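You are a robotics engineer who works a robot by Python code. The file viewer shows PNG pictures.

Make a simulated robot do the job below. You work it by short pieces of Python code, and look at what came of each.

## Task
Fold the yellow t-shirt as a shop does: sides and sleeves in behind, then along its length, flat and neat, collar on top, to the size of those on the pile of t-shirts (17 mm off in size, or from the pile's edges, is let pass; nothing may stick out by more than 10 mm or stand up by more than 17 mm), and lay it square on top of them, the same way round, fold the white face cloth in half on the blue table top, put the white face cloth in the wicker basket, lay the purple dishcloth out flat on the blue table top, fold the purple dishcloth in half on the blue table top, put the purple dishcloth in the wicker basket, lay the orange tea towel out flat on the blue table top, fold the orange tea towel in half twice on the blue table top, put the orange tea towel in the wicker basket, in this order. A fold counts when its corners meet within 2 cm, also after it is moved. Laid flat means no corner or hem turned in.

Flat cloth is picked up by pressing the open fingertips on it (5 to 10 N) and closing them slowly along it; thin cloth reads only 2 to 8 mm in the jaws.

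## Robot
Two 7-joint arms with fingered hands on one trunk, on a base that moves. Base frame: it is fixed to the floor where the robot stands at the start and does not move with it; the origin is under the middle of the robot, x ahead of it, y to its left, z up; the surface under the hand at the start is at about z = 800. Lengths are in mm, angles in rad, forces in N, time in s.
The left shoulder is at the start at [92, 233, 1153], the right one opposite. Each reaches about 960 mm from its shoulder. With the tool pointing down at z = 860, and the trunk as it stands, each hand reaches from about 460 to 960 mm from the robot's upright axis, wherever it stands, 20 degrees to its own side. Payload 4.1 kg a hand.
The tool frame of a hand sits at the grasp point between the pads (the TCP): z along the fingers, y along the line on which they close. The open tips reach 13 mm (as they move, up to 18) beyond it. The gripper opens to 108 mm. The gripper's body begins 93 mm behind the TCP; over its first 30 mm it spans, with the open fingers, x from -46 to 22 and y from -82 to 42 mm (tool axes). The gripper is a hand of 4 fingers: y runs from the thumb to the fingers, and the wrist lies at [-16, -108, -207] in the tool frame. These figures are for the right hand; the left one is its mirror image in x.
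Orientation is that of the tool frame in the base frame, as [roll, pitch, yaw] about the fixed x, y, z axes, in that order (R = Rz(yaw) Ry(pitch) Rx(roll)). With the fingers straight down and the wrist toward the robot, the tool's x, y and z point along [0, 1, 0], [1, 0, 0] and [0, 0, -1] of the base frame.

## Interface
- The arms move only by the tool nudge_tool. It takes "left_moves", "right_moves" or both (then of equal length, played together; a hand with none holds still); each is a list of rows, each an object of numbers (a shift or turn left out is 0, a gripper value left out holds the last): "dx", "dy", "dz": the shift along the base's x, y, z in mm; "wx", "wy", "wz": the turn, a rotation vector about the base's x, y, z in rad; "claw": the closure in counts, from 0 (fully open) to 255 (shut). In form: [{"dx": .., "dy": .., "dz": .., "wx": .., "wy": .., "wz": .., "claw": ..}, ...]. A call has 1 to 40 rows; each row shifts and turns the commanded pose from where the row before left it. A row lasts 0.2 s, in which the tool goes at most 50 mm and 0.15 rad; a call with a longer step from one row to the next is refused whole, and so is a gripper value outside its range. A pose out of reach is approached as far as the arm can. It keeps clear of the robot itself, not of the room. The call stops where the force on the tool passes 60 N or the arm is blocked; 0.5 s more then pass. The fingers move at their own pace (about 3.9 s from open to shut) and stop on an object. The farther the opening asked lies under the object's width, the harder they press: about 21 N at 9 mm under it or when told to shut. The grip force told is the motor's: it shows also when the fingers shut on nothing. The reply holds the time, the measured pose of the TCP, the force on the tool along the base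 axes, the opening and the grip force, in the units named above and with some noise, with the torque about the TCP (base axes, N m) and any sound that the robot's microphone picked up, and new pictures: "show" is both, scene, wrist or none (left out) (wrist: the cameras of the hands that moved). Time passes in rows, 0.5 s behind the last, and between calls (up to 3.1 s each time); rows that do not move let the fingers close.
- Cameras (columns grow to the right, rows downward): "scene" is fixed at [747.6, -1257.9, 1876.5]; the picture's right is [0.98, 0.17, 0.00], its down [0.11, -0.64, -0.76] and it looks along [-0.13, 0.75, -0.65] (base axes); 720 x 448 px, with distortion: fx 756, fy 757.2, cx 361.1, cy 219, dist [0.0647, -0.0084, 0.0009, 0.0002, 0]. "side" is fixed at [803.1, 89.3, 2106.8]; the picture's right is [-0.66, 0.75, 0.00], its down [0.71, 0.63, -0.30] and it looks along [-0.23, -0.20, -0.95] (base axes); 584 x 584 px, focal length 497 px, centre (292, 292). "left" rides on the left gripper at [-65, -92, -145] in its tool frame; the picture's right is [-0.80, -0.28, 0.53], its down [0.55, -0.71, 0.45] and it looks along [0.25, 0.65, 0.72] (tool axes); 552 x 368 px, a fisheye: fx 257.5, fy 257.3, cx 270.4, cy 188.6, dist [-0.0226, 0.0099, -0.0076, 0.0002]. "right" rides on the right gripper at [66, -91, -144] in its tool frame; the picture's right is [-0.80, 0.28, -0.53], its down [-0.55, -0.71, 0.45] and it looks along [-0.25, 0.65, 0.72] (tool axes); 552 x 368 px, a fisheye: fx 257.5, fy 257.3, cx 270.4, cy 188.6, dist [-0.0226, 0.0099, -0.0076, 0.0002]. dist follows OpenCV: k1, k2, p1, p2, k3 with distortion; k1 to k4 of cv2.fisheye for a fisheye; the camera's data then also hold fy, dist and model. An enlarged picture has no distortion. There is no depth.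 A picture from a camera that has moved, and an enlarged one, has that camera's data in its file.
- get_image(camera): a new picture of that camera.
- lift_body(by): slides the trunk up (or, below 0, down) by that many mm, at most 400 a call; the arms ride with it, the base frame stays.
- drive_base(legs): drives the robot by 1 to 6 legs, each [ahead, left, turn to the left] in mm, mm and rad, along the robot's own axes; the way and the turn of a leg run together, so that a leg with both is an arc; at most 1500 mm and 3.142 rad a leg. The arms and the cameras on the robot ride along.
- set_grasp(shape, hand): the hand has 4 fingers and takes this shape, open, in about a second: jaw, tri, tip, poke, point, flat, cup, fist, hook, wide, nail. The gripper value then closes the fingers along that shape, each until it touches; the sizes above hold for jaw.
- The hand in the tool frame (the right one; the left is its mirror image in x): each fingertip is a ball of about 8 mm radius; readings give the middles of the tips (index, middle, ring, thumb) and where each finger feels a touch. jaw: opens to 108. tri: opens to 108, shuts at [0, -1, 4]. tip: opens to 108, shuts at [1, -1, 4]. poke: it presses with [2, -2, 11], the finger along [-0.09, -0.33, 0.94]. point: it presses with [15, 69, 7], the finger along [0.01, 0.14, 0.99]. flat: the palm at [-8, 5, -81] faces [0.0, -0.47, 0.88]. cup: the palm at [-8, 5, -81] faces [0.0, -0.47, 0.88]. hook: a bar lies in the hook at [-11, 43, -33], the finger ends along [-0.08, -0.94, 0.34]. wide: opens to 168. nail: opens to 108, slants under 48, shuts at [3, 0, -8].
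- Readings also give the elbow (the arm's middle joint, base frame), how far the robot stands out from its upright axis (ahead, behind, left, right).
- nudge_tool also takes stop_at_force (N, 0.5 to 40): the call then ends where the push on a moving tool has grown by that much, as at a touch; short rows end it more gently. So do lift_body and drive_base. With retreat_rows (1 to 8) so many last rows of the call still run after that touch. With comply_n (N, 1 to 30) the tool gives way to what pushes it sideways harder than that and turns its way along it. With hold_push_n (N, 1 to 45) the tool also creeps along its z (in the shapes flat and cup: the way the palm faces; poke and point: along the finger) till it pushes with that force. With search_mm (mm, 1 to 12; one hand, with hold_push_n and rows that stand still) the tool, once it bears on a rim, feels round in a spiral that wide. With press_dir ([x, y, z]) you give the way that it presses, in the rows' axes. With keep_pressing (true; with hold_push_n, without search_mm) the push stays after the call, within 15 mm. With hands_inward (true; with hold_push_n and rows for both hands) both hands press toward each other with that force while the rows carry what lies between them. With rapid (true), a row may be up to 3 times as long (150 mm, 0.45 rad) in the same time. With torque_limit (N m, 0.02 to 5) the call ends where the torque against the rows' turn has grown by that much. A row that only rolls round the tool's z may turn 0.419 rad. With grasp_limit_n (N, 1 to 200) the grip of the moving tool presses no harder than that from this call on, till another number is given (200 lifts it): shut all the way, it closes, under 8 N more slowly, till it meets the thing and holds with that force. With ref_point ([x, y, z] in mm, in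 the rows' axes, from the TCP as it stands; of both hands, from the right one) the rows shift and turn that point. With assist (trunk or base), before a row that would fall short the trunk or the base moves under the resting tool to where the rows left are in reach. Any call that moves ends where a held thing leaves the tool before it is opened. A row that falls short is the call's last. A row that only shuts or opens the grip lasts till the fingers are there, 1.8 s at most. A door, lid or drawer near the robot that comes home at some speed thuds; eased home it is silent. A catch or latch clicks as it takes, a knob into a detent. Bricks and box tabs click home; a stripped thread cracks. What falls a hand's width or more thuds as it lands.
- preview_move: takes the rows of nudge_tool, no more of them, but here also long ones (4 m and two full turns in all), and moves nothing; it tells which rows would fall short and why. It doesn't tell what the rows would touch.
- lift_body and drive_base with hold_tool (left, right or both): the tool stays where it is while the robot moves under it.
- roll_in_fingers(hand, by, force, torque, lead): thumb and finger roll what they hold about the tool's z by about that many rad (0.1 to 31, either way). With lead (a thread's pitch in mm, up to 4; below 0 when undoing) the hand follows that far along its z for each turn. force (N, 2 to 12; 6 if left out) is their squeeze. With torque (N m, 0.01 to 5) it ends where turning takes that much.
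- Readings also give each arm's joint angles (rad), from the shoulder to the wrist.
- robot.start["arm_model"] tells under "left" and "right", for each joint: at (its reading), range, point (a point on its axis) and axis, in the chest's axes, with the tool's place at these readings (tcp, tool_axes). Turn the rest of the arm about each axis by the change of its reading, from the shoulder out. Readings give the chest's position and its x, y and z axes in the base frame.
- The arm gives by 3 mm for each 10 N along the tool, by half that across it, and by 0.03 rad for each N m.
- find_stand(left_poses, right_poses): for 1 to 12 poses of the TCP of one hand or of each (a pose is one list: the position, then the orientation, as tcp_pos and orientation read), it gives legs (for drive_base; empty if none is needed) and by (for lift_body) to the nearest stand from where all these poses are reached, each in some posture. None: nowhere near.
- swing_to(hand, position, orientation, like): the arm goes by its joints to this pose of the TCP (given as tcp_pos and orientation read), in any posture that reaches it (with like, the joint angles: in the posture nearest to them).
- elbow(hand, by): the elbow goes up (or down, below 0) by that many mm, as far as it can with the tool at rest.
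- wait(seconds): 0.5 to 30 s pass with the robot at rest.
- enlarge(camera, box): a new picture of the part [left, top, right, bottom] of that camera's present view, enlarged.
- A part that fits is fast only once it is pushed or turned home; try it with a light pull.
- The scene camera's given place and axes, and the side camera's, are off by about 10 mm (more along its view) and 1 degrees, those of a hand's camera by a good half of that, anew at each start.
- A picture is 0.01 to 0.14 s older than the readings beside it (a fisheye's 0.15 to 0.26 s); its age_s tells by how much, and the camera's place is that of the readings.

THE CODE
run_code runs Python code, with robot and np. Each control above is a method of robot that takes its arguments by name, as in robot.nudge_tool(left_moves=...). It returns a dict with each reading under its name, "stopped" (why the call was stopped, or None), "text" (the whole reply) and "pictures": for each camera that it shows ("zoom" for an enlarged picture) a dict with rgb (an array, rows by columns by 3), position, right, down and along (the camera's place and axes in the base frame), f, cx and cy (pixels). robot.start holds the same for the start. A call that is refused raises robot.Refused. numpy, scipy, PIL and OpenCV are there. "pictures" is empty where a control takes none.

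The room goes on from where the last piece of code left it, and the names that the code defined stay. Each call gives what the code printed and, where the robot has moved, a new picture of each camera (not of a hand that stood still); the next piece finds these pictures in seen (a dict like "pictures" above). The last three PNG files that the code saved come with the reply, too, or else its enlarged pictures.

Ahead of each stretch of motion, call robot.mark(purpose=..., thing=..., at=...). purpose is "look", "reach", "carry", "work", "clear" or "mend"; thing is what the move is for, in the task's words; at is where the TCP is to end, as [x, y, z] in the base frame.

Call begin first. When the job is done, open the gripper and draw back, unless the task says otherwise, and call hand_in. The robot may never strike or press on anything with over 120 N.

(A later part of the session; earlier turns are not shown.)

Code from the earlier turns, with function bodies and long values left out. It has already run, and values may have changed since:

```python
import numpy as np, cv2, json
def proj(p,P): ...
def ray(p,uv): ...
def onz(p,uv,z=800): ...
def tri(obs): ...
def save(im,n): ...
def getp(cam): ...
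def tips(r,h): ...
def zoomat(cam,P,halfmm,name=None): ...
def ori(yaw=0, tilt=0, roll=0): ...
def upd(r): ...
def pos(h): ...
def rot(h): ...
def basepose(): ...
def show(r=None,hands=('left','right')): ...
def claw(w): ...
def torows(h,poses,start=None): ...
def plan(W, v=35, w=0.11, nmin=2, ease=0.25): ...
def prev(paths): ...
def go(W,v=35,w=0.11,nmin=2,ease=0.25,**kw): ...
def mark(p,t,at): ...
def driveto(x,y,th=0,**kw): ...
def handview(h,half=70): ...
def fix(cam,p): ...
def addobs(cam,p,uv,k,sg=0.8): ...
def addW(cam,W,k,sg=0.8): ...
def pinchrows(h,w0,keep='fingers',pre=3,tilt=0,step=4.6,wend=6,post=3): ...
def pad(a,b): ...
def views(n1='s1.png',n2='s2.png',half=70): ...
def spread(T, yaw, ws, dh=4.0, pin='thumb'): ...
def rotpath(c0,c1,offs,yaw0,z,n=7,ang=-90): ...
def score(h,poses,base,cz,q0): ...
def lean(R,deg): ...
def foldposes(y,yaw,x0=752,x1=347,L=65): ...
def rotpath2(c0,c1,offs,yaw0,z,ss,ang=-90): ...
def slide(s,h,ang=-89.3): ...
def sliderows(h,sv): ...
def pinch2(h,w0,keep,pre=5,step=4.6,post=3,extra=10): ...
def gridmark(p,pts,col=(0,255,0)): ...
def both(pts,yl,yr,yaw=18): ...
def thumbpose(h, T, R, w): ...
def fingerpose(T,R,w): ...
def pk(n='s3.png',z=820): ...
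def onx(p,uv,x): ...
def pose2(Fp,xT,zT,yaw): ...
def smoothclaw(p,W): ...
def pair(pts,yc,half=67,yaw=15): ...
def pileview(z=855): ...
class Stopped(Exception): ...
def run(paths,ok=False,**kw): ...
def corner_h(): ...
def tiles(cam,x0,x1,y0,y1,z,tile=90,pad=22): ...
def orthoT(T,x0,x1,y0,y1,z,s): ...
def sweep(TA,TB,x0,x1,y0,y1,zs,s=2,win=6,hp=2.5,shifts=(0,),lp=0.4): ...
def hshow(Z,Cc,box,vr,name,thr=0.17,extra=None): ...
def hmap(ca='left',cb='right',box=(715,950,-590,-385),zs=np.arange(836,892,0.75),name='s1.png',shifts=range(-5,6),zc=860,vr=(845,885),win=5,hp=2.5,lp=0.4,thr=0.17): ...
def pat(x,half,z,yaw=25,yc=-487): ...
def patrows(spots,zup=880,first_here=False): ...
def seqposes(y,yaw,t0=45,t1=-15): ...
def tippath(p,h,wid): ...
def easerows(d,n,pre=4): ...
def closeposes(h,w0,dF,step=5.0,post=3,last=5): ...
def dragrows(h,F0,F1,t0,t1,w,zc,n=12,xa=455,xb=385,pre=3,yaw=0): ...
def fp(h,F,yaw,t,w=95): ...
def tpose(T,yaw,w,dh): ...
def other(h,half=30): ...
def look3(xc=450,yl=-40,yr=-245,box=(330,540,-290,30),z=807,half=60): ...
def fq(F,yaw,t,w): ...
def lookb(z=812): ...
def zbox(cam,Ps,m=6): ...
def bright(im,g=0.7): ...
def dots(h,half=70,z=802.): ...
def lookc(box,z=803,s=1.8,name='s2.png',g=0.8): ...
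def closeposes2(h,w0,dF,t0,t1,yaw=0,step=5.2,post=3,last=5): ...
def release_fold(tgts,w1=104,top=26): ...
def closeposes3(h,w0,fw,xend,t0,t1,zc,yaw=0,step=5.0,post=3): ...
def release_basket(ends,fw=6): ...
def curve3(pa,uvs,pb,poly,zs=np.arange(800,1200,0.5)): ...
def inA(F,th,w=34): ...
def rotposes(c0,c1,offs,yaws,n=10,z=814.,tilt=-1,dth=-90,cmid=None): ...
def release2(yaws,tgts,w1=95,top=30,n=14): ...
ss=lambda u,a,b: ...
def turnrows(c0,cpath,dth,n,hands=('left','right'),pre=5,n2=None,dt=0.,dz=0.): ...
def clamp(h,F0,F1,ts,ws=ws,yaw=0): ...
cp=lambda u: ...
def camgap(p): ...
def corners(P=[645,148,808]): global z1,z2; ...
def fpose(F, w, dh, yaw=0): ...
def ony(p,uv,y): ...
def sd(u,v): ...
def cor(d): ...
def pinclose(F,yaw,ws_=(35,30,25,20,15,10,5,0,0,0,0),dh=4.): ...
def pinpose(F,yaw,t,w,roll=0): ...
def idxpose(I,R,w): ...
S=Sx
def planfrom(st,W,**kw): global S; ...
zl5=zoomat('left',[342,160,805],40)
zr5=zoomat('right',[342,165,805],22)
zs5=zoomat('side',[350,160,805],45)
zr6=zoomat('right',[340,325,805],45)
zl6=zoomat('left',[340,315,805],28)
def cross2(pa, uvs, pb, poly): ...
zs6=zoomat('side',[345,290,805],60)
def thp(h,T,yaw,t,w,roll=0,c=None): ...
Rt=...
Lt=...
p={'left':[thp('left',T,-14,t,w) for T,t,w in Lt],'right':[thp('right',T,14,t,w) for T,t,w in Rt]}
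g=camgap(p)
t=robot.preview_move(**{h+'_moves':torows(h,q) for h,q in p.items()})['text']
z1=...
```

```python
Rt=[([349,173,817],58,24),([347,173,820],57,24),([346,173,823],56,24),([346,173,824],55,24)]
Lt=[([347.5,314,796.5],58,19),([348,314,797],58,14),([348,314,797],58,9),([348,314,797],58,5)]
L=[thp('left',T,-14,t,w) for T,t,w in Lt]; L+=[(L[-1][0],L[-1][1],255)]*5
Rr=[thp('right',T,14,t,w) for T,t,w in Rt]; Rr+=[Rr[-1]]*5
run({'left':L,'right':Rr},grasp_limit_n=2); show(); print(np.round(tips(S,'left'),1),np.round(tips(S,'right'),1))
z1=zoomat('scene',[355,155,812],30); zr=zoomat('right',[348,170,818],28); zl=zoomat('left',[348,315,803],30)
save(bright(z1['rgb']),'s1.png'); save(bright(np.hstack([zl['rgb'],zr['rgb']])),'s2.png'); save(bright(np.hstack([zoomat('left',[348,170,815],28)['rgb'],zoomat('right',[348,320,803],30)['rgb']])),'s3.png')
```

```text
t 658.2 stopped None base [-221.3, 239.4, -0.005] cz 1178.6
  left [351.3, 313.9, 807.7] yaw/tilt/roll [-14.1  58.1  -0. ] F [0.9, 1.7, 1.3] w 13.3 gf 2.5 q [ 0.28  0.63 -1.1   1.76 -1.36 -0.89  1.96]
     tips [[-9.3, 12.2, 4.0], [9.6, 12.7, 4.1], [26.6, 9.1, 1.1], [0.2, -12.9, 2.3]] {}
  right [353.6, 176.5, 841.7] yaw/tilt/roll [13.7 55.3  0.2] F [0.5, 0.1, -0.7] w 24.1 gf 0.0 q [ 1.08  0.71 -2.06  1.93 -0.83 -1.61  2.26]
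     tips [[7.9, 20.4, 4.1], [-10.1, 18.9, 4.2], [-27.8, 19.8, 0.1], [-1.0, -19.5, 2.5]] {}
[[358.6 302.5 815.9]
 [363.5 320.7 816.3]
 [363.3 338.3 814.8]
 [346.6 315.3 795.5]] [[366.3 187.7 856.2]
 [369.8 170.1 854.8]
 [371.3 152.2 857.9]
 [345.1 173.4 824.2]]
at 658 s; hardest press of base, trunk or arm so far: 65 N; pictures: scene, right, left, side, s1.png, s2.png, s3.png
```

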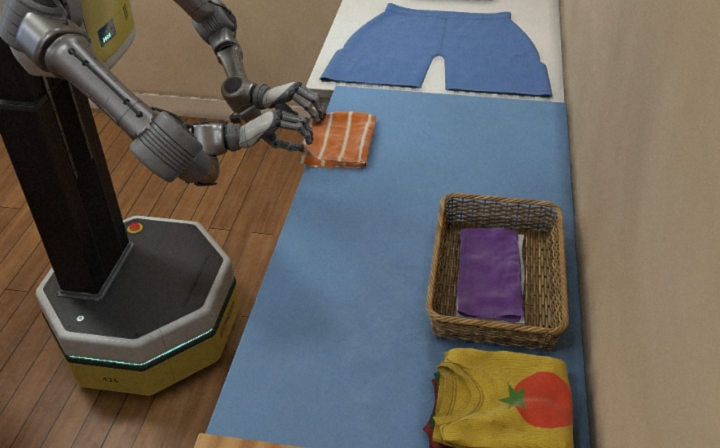

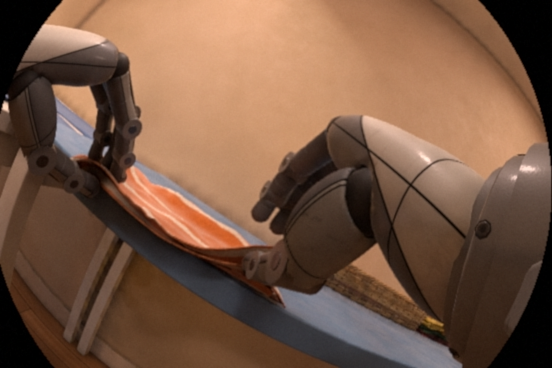

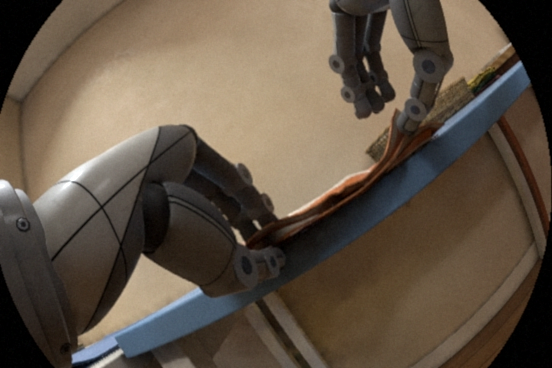

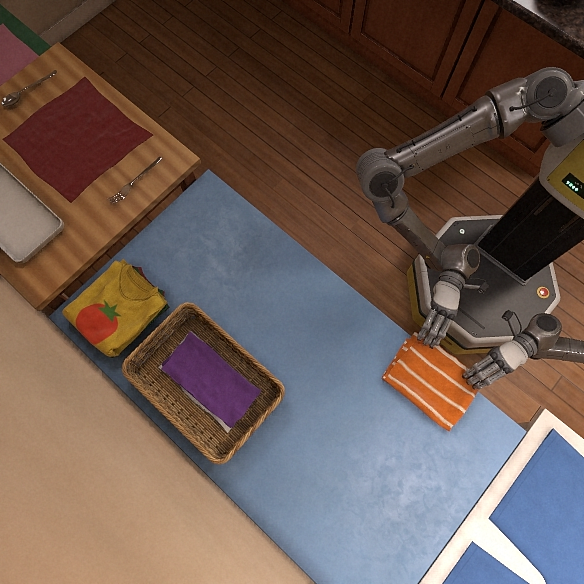

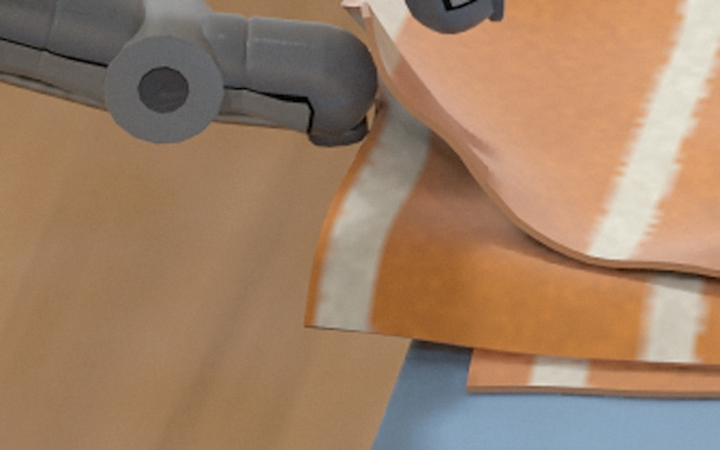

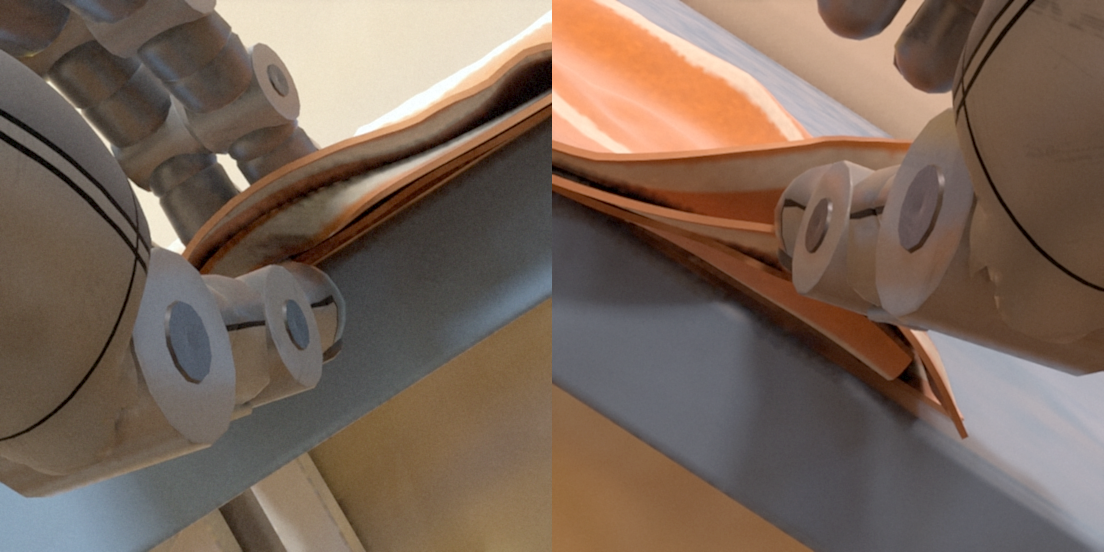

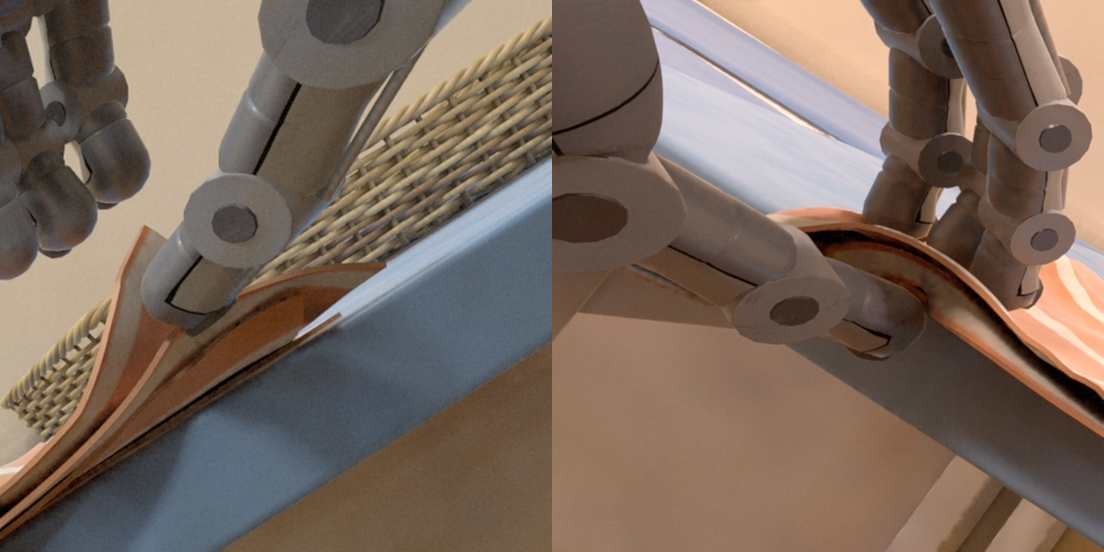

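```python
zrl=zoomat('right',[348,320,803],30); zll=zoomat('left',[348,315,803],30); zlr=zoomat('left',[348,170,815],28); zrr=zoomat('right',[348,170,818],28)
def cross2(pa,uvs,pb,poly,xr=(300,420)):
    out=[]; poly=np.array(poly,float)
    for uv in uvs:
        d=ray(pa,uv); o=np.array(pa['position']); ts=np.linspace(50,2500,25000); X=o+ts[:,None]*d; X=X[(X[:,2]>770)&(X[:,2]<860)&(X[:,0]>xr[0])&(X[:,0]<xr[1])]; q=proj(pb,X)
        best=np.full(len(q),1e9)
        for a,b in zip(poly[:-1],poly[1:]):
            u=np.clip(((q-a)@(b-a))/((b-a)@(b-a)),0,1); best=np.minimum(best,np.linalg.norm(q-(a+u[:,None]*(b-a)),axis=1))
        i=best.argmin(); out.append(np.r_[X[i],best[i]])
    return np.round(np.array(out),1)
zs7=zoomat('scene',[350,320,805],35)
ims=[]
for zz in (zll,zrl):
    im=bright(zz['rgb'],0.55).copy()
    for t in tips(S,'left'):
        uv=proj(zz,t); rad=8*zz['f']/((t-zz['position'])@zz['along']); cv2.circle(im,tuple(int(round(a)) for a in uv),int(round(rad)),(0,255,0),1)
    ims.append(im)
save(np.hstack(ims),'s1.png'); save(bright(zs7['rgb']),'s2.png')
print('T2 corner',tri([(zlr,(305,295)),(zrr,(342,380))]), tri([(zlr,(305,295)),(zrr,(360,357))]))
print('T1 corner',tri([(zlr,(386,264)),(zrr,(413,437)),(z1,(305,327))]))
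print('B1 corner',tri([(zlr,(145,226)),(z1,(345,5))]))
print(robot.wait.__doc__ if hasattr(robot.wait,'__doc__') else '')
```

```text
T2 corner (array([354.45008769, 150.79359142, 806.51540948]), [np.float64(1.379316897937803), np.float64(1.379316897937838)]) (array([359.74370395, 148.0411812 , 808.19719527]), [np.float64(0.5374734681560421), np.float64(0.5374734681561181)])
T1 corner (array([349.81370962, 137.46679005, 804.73815744]), [np.float64(0.8357018899147904), np.float64(0.7673766078969926), np.float64(0.5111149591103537)])
B1 corner (array([349.47901054, 172.75853545, 838.31370384]), [np.float64(0.7898879328991127), np.float64(0.789887932898979)])
None
at 658 s; hardest press of base, trunk or arm so far: 65 N; pictures: s1.png, s2.png
```

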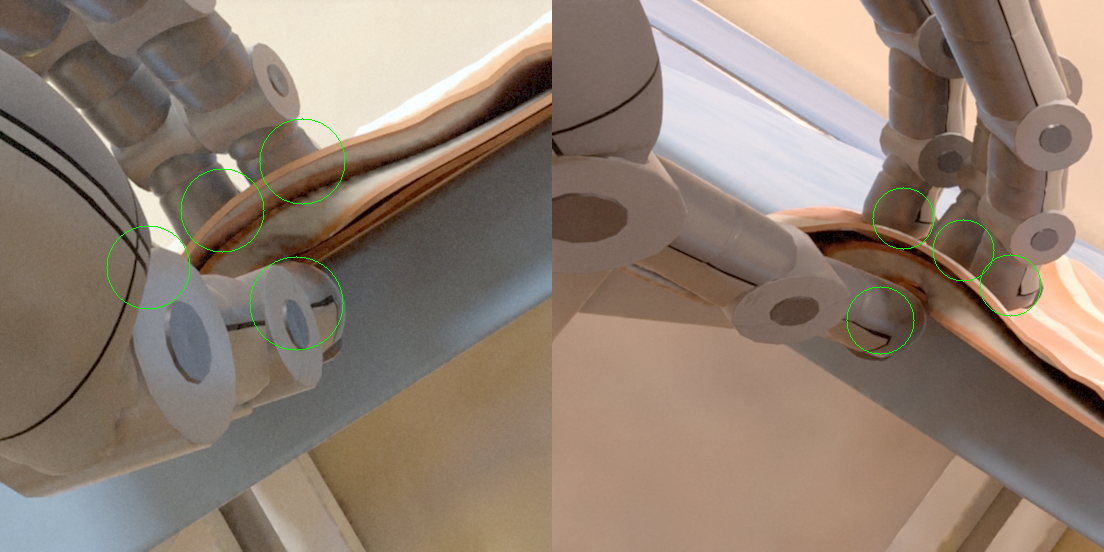

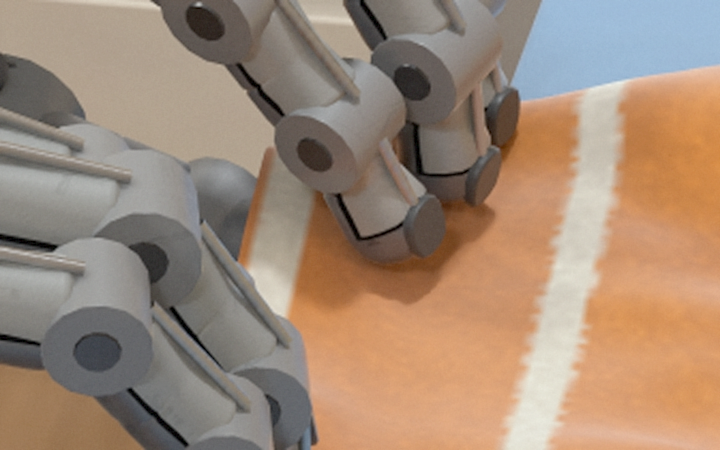

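```python
print('B1 hem (scene x left cam)',cross2(zs7,[(270,150),(258,205),(245,260)],zll,[(185,258),(215,212),(260,178),(320,148),(400,122),(460,85),(550,45)]))
print('B1 hem (right x left cam)',cross2(zrl,[(260,222),(320,224),(380,246),(420,280),(460,315),(500,348)],zll,[(185,258),(215,212),(260,178),(320,148),(400,122),(460,85),(550,45)]))
print('T1 hem (right x left cam)',cross2(zrl,[(372,300),(385,318),(420,345),(470,380),(540,430)],zll,[(200,280),(250,268),(295,256),(330,232),(360,205),(400,180),(470,140),(550,92)]))
print(tips(S,'left'))
```

```text
B1 hem (scene x left cam) [[334.1 325.9 812.9   9.7]
 [336.8 305.6 815.9   0.1]
 [337.5 292.8 813.9   0. ]]
B1 hem (right x left cam) [[312.9 313.8 814.4   2. ]
 [329.2 317.1 816.6  11.3]
 [346.2 315.8 816.2   0. ]
 [341.2 300.2 815.5   0.1]
 [343.7 289.3 813.2   0.1]
 [343.8 277.3 811.8   0. ]]
T1 hem (right x left cam) [[353.8 314.5 802.8   0. ]
 [348.  305.6 802.5   0. ]
 [339.9 290.5 803.8   0. ]
 [339.9 276.6 803.2   0.1]
 [344.9 259.  800.8  12.7]]
[[358.58758546 302.48358736 815.93933375]
 [363.5252828  320.73053621 816.31082084]
 [363.34567525 338.30238169 814.8418118 ]
 [346.62541062 315.27890681 795.53501623]]
at 658 s; hardest press of base, trunk or arm so far: 65 N; pictures: none, as the robot has not moved
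```

```python
a=zoomat('left',[350,308,803],15); b=zoomat('right',[350,312,803],18); c=zoomat('side',[345,315,805],35)
save(bright(np.hstack([a['rgb'],b['rgb']]),0.5),'s1.png'); save(bright(c['rgb']),'s2.png')
d=zoomat('right',[345,250,803],50); e=zoomat('left',[345,250,803],50); save(bright(np.hstack([e['rgb'],d['rgb']]),0.6),'s3.png')
print(a['position'],b['position'])
```

```text
[169.7843895  289.79541068 806.64433544] [169.30693959 192.91597819 850.42813773]
at 658 s; hardest press of base, trunk or arm so far: 65 N; pictures: s1.png, s2.png, s3.png
```

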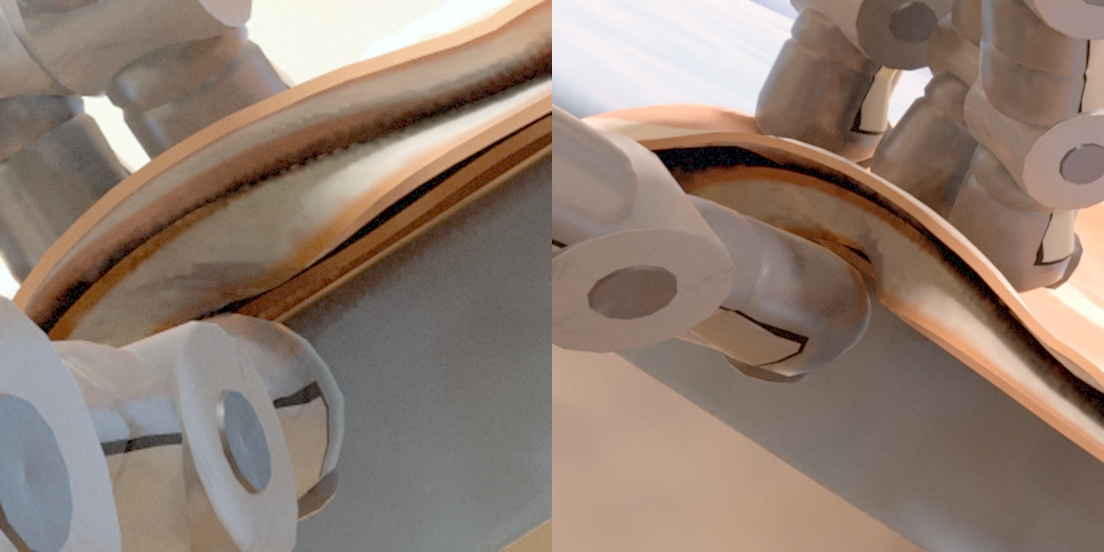

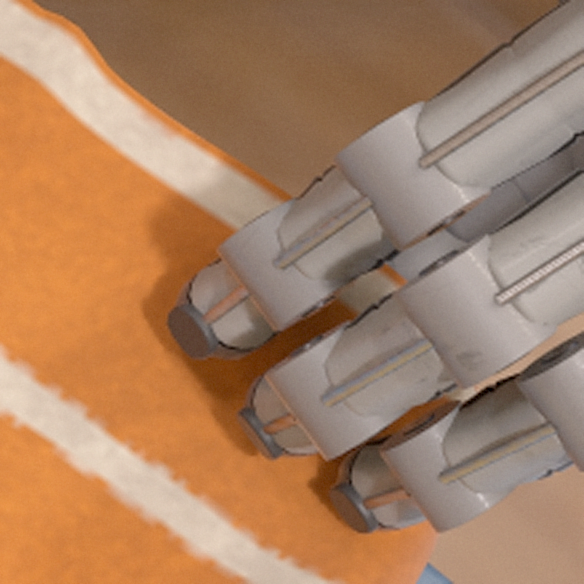

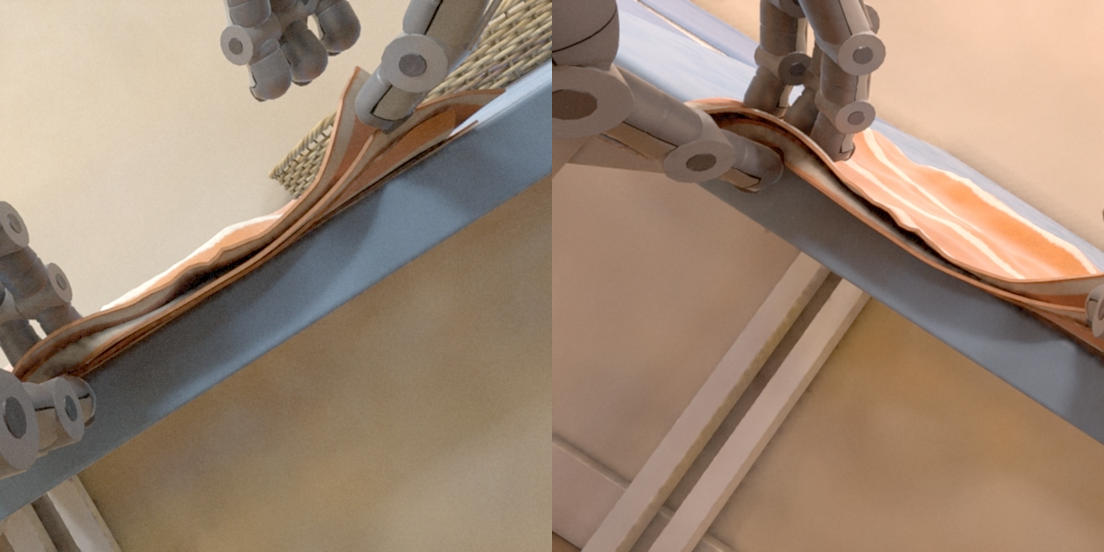

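```python
Lt=[([346,314.5,794],58,19),([347,314.5,791],58,25),([352,314.5,790.5],58,28),([354.5,314.5,792],58,28),([354.3,314.5,795.5],58,28),([352.5,314.5,798.5],58,28),([349.5,314.5,800.5],58,26),([347,314.5,801],58,24)]
Rt=[([345.5,174,823],55,24),([345.5,176,821],55.5,24),([346,178,818.5],56,24),([346.5,180,816.5],57,24),([347.5,181,815],58,24),([348.5,181,814.5],58,24),([349,181,814.5],58,24),([349,181,814.5],58,24)]
run({'left':[thp('left',T,-14,t,w) for T,t,w in Lt],'right':[thp('right',T,14,t,w) for T,t,w in Rt]}); show(); print(np.round(tips(S,'left'),1),np.round(tips(S,'right'),1))
def edgeviews(PL,PR):
    global z1,zll,zrl,zlr,zrr
    z1=zoomat('scene',np.array(PR)+[5,-15,-5],30); zll=zoomat('left',PL,20); zrl=zoomat('right',PL,24); zlr=zoomat('left',PR,28); zrr=zoomat('right',PR,26)
    save(bright(z1['rgb']),'s1.png'); save(bright(np.hstack([zll['rgb'],zrl['rgb']]),0.55),'s2.png'); save(bright(np.hstack([zlr['rgb'],zrr['rgb']]),0.6),'s3.png')
edgeviews([348,312,806],[350,175,817])
```

```text
t 660.2 stopped None base [-221.3, 239.4, -0.005] cz 1177.7
  left [354.9, 311.3, 819.1] yaw/tilt/roll [-14.1  58.1  -0. ] F [1.3, 2.5, 1.0] w 24.1 gf 0.1 q [ 0.29  0.63 -1.08  1.79 -1.32 -0.88  1.92]
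     tips [[-9.3, 20.0, 3.7], [9.8, 20.3, 4.6], [27.3, 20.1, 0.8], [0.1, -21.0, 2.9]] {}
  right [357.3, 184.4, 833.4] yaw/tilt/roll [14.  57.7 -0.1] F [1.3, 0.5, -0.9] w 24.1 gf 0.0 q [ 1.06  0.67 -2.06  1.86 -0.86 -1.63  2.29]
     tips [[7.9, 20.4, 4.1], [-10.1, 18.9, 4.2], [-27.8, 19.8, 0.1], [-1.0, -19.5, 2.5]] {}
[[365.9 298.9 834.1]
 [371.5 317.2 833.9]
 [372.5 335.  835.7]
 [346.5 313.5 799.7]] [[369.3 195.5 848.4]
 [373.  177.9 847.1]
 [374.3 160.  850.1]
 [349.5 181.4 815.6]]
at 660 s; hardest press of base, trunk or arm so far: 65 N; pictures: scene, right, left, side, s1.png, s2.png, s3.png
```

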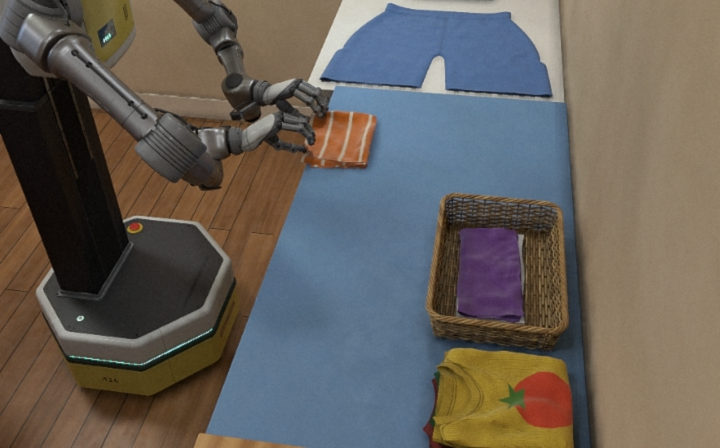

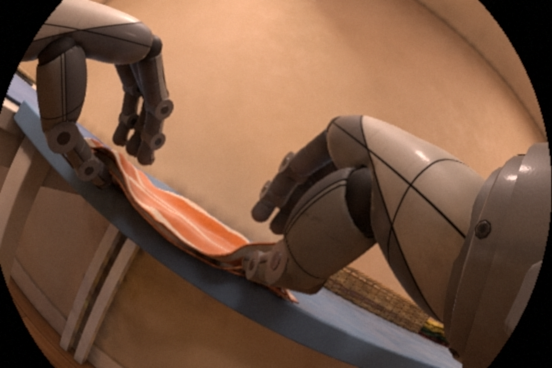

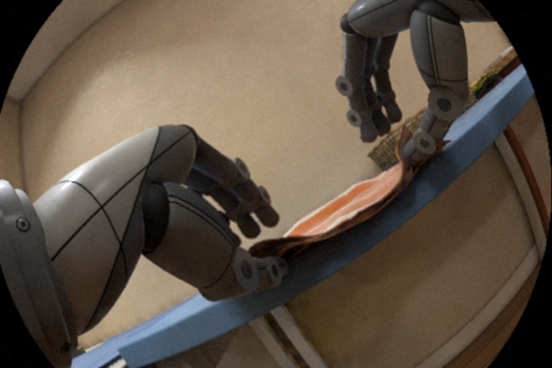

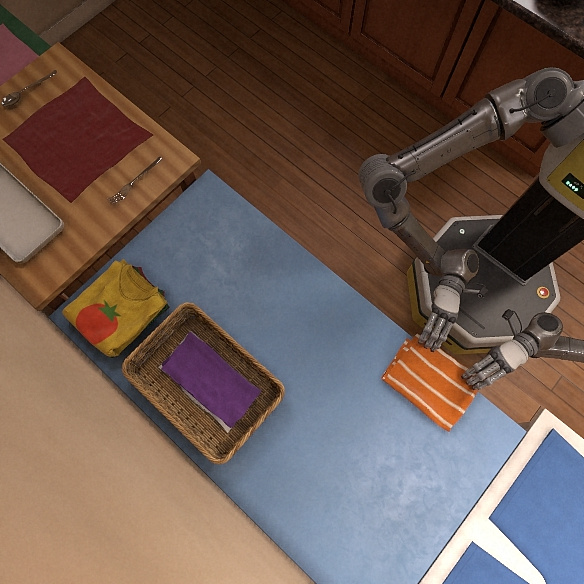

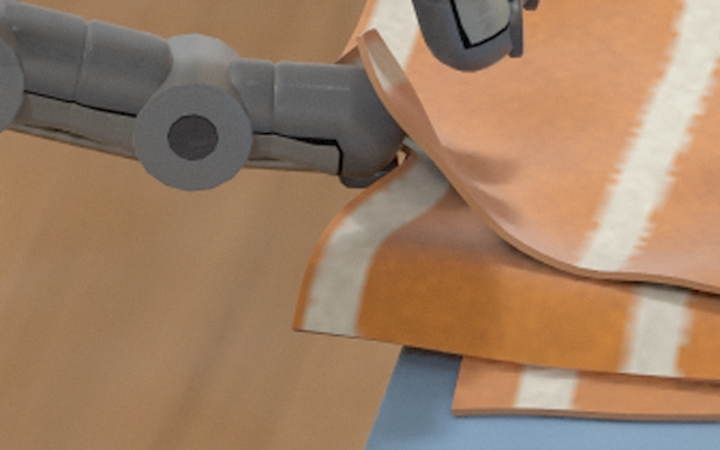

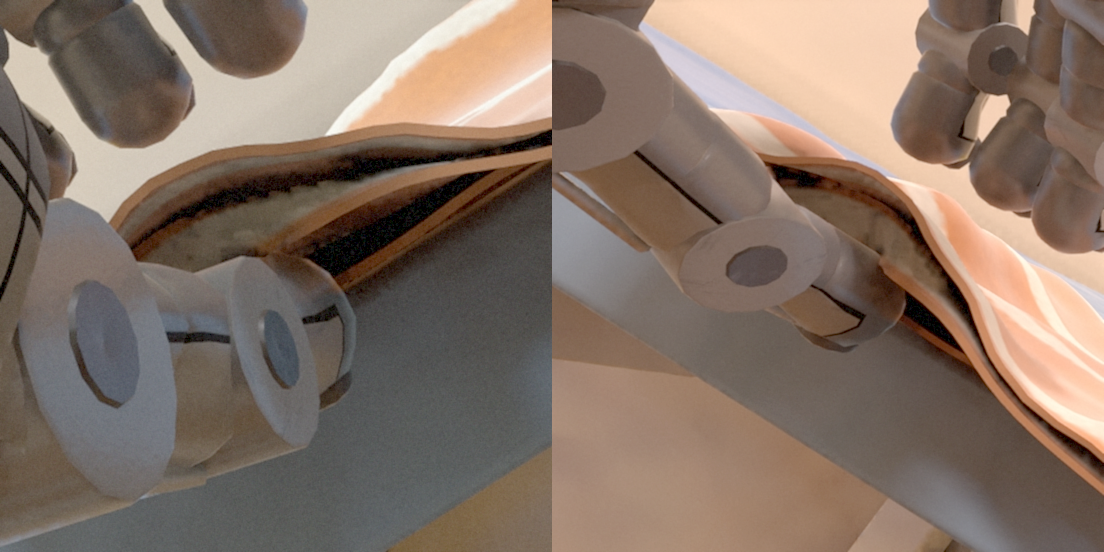

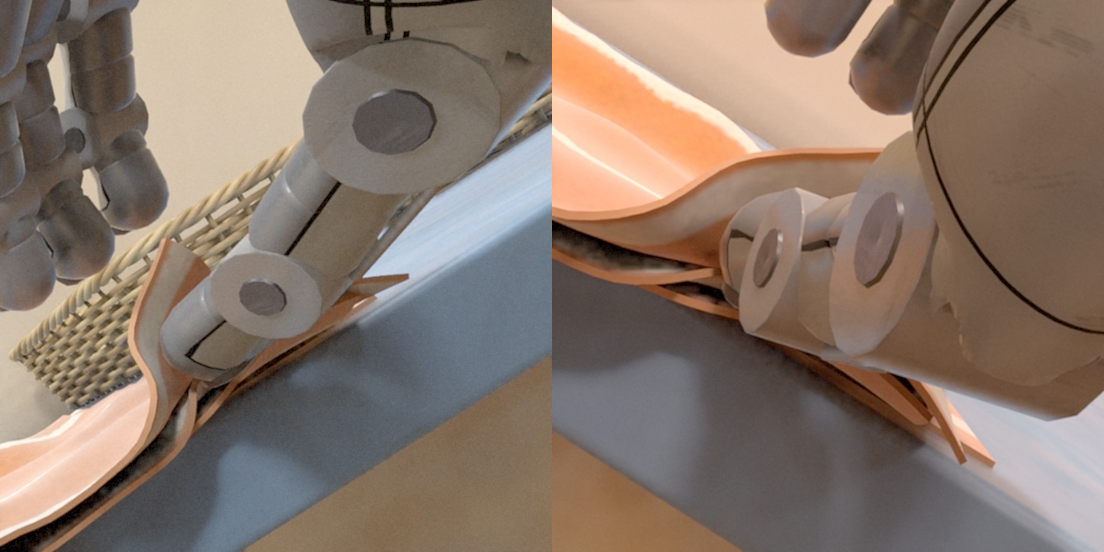

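```python
Rr=[thp('right',[349.5,181.4,815.8],14,58,w) for w in (19,14,9,4)]; Rr+=[(Rr[-1][0],Rr[-1][1],255)]*3
run({'right':Rr},grasp_limit_n=14)
L=[thp('left',T,-14,58,w) for T,w in (([347,314,800.5],19),([347.5,314,800.5],14),([348,314,800.5],9),([348,314,800.5],6))]; L+=[(L[-1][0],L[-1][1],255)]*5
run({'left':L},grasp_limit_n=3); show(); print(np.round(tips(S,'left'),1),np.round(tips(S,'right'),1))
edgeviews([348,312,806],[350,175,817])
```

```text
t 665.8 stopped None base [-221.3, 239.4, -0.005] cz 1178.1
  left [351.1, 313.3, 810.9] yaw/tilt/roll [-13.7  57.6  -0.4] F [1.2, 2.0, 1.9] w 10.2 gf 2.1 q [ 0.28  0.64 -1.1   1.78 -1.33 -0.89  1.94]
     tips [[-9.1, 9.6, 4.3], [9.8, 11.5, 3.2], [26.5, 8.0, 0.6], [-0.5, -10.4, 2.4]] {}
  right [352.6, 181.9, 825.5] yaw/tilt/roll [14.1 58.1 -0.1] F [1.9, 1.0, 0.1] w 0.0 gf 14.5 q [ 1.04  0.67 -2.07  1.85 -0.88 -1.64  2.29]
     tips [[8.8, 3.9, 4.7], [-10.6, 2.3, 5.1], [-27.7, 1.4, 0.3], [1.3, -8.3, 5.3]] {}
[[357.4 302.4 816.7]
 [362.1 320.7 818.9]
 [362.2 337.9 817.2]
 [347.5 313.6 800.8]] [[356.3 191.9 826.3]
 [360.5 173.  824.8]
 [360.3 155.3 826.6]
 [352.4 183.2 815.7]]
at 666 s; hardest press of base, trunk or arm so far: 65 N; pictures: scene, right, left, side, s1.png, s2.png, s3.png
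```

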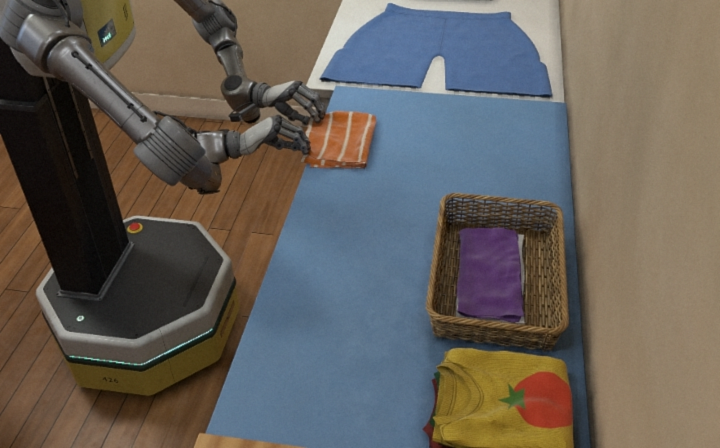

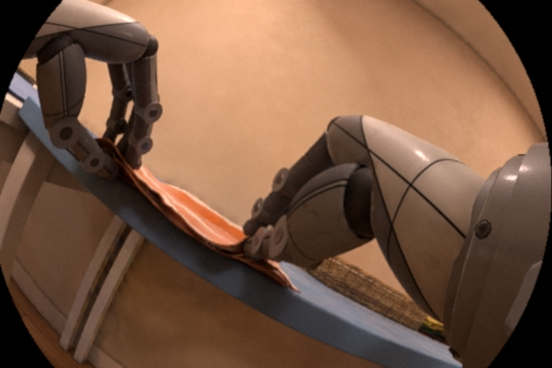

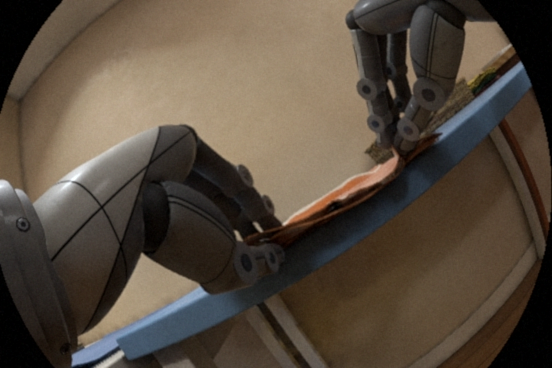

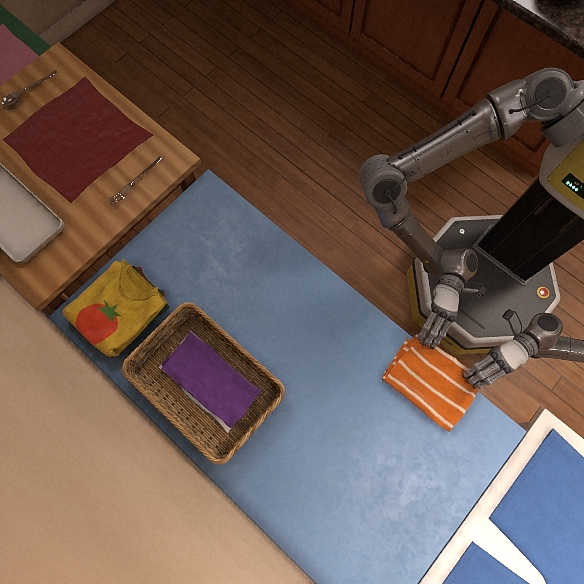

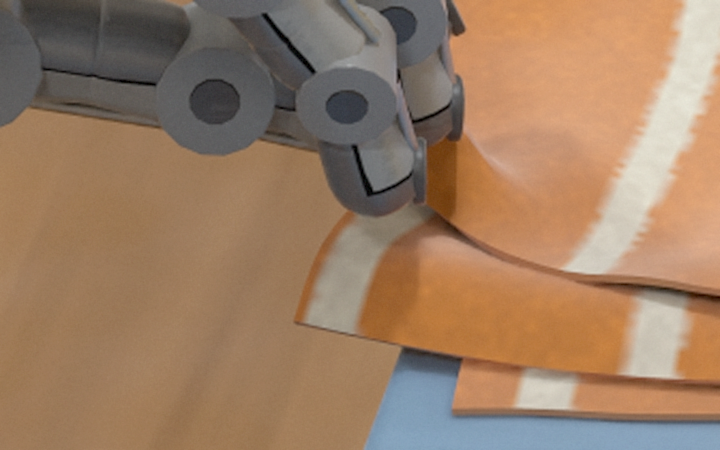

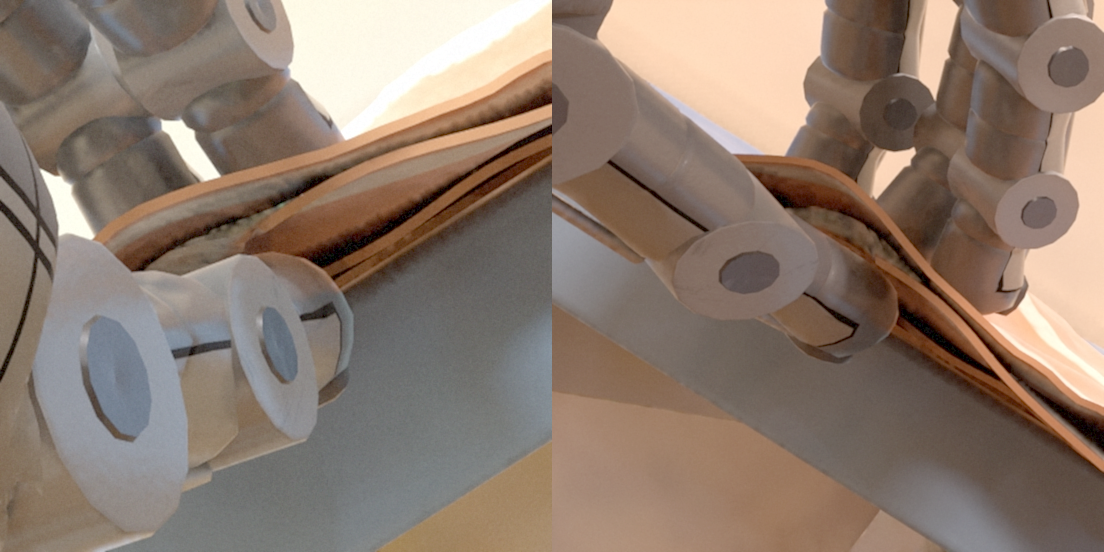

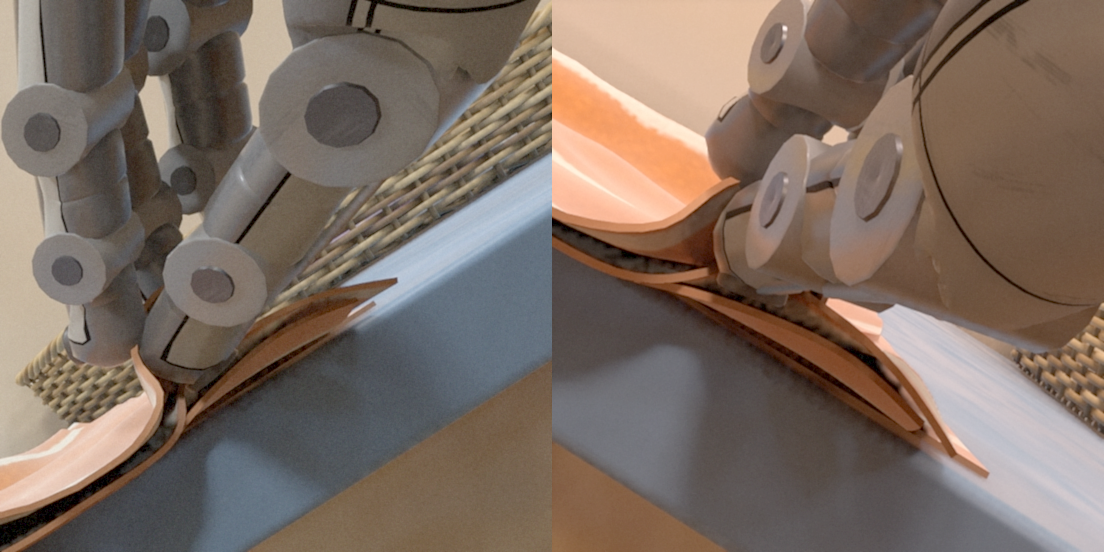

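```python
P=pos('right'); R=rot('right')
mark('mend','orange tea towel',P+[-3,-32,3])
go({'right':[(P+[-3,-3,2],R),(P+[-4,-14,3],R)]},v=3,ease=0.2); show(); print(np.round(tips(S,'left'),1),np.round(tips(S,'right'),1))
edgeviews([348,322,808],[350,162,817])
```

```text
t 667.7 stopped None base [-221.3, 239.4, -0.005] cz 1177.2
  left [351.2, 313.3, 811.0] yaw/tilt/roll [-13.7  57.6  -0.4] F [1.2, 2.1, 1.9] w 10.2 gf 2.9 q [ 0.29  0.64 -1.1   1.78 -1.33 -0.89  1.94]
     tips [[-9.1, 9.6, 4.3], [9.8, 11.5, 3.2], [26.5, 8.0, 0.6], [-0.5, -10.4, 2.4]] {}
  right [348.0, 167.3, 828.3] yaw/tilt/roll [14.1 58.1 -0.1] F [1.2, 1.5, -0.6] w 0.0 gf 13.5 q [ 1.05  0.7  -2.09  1.88 -0.89 -1.65  2.31]
     tips [[8.8, 3.9, 4.7], [-10.6, 2.3, 5.1], [-27.7, 1.4, 0.3], [1.3, -8.3, 5.3]] {}
[[357.5 302.4 816.8]
 [362.2 320.7 819. ]
 [362.3 337.9 817.3]
 [347.6 313.6 800.9]] [[351.7 177.3 829.1]
 [355.9 158.4 827.6]
 [355.7 140.7 829.4]
 [347.8 168.6 818.5]]
at 668 s; hardest press of base, trunk or arm so far: 65 N; pictures: scene, right, side, s1.png, s2.png, s3.png
```

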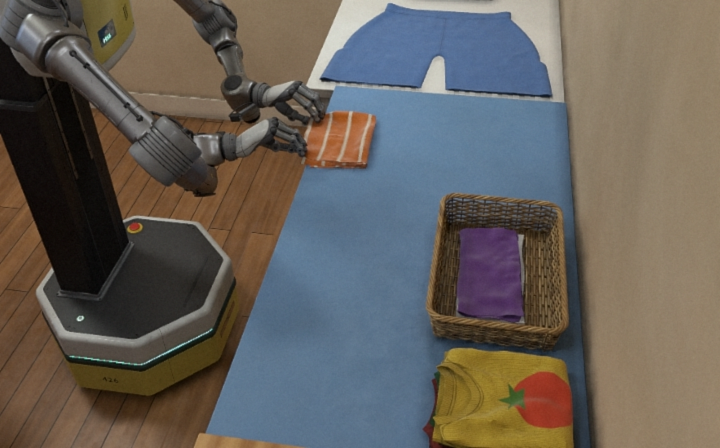

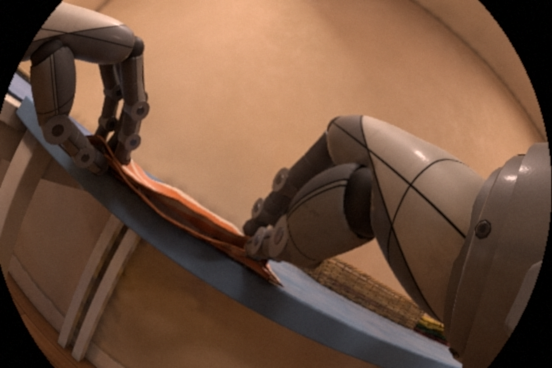

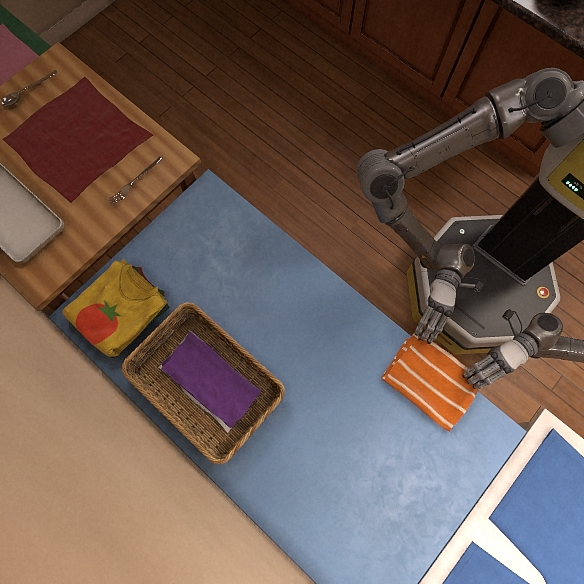

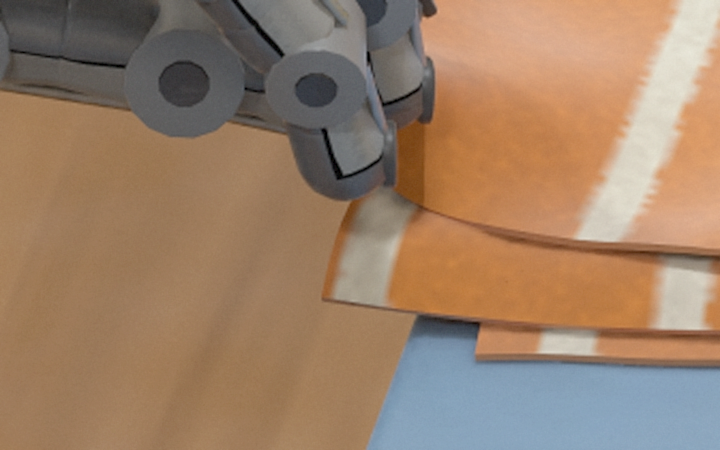

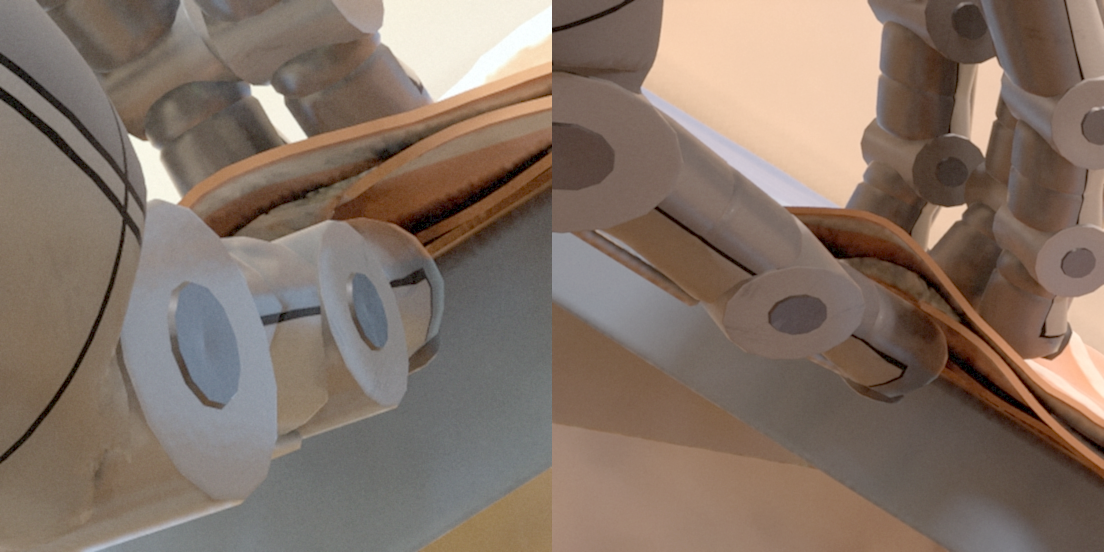

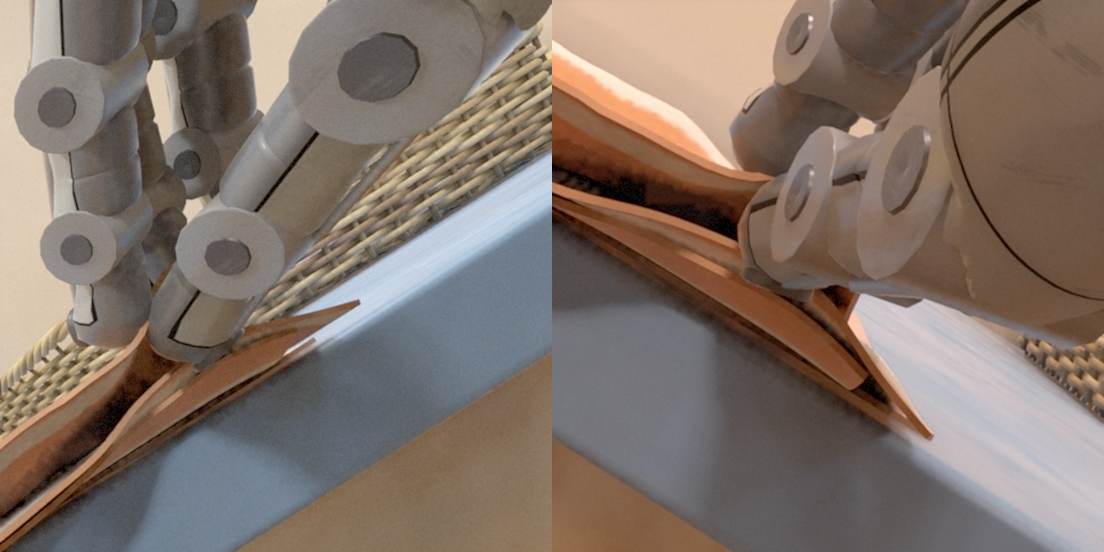

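```python
print('T1',tri([(z1,(323,299)),(zlr,(359,302)),(zrr,(380,438))]))
print('B2',np.round(onz(z1,(477,359),800.5),1))
print('B1 edge',[np.round(onz(z1,uv,z),1) for uv,z in (((600,243),812),((400,197),820))])
lookc((300,530,110,380),z=810,s=2.4,name='s3.png')
```

```text
T1 (array([351.43346607, 137.61095707, 803.49400371]), [np.float64(0.9743401147065789), np.float64(1.4722848205664363), np.float64(1.4659357157505268)])
B2 [375.7 131.8 800.5]
B1 edge [array([391.6, 147.8, 812. ]), array([362.4, 144. , 820. ])]
at 668 s; hardest press of base, trunk or arm so far: 65 N; pictures: s3.png
```

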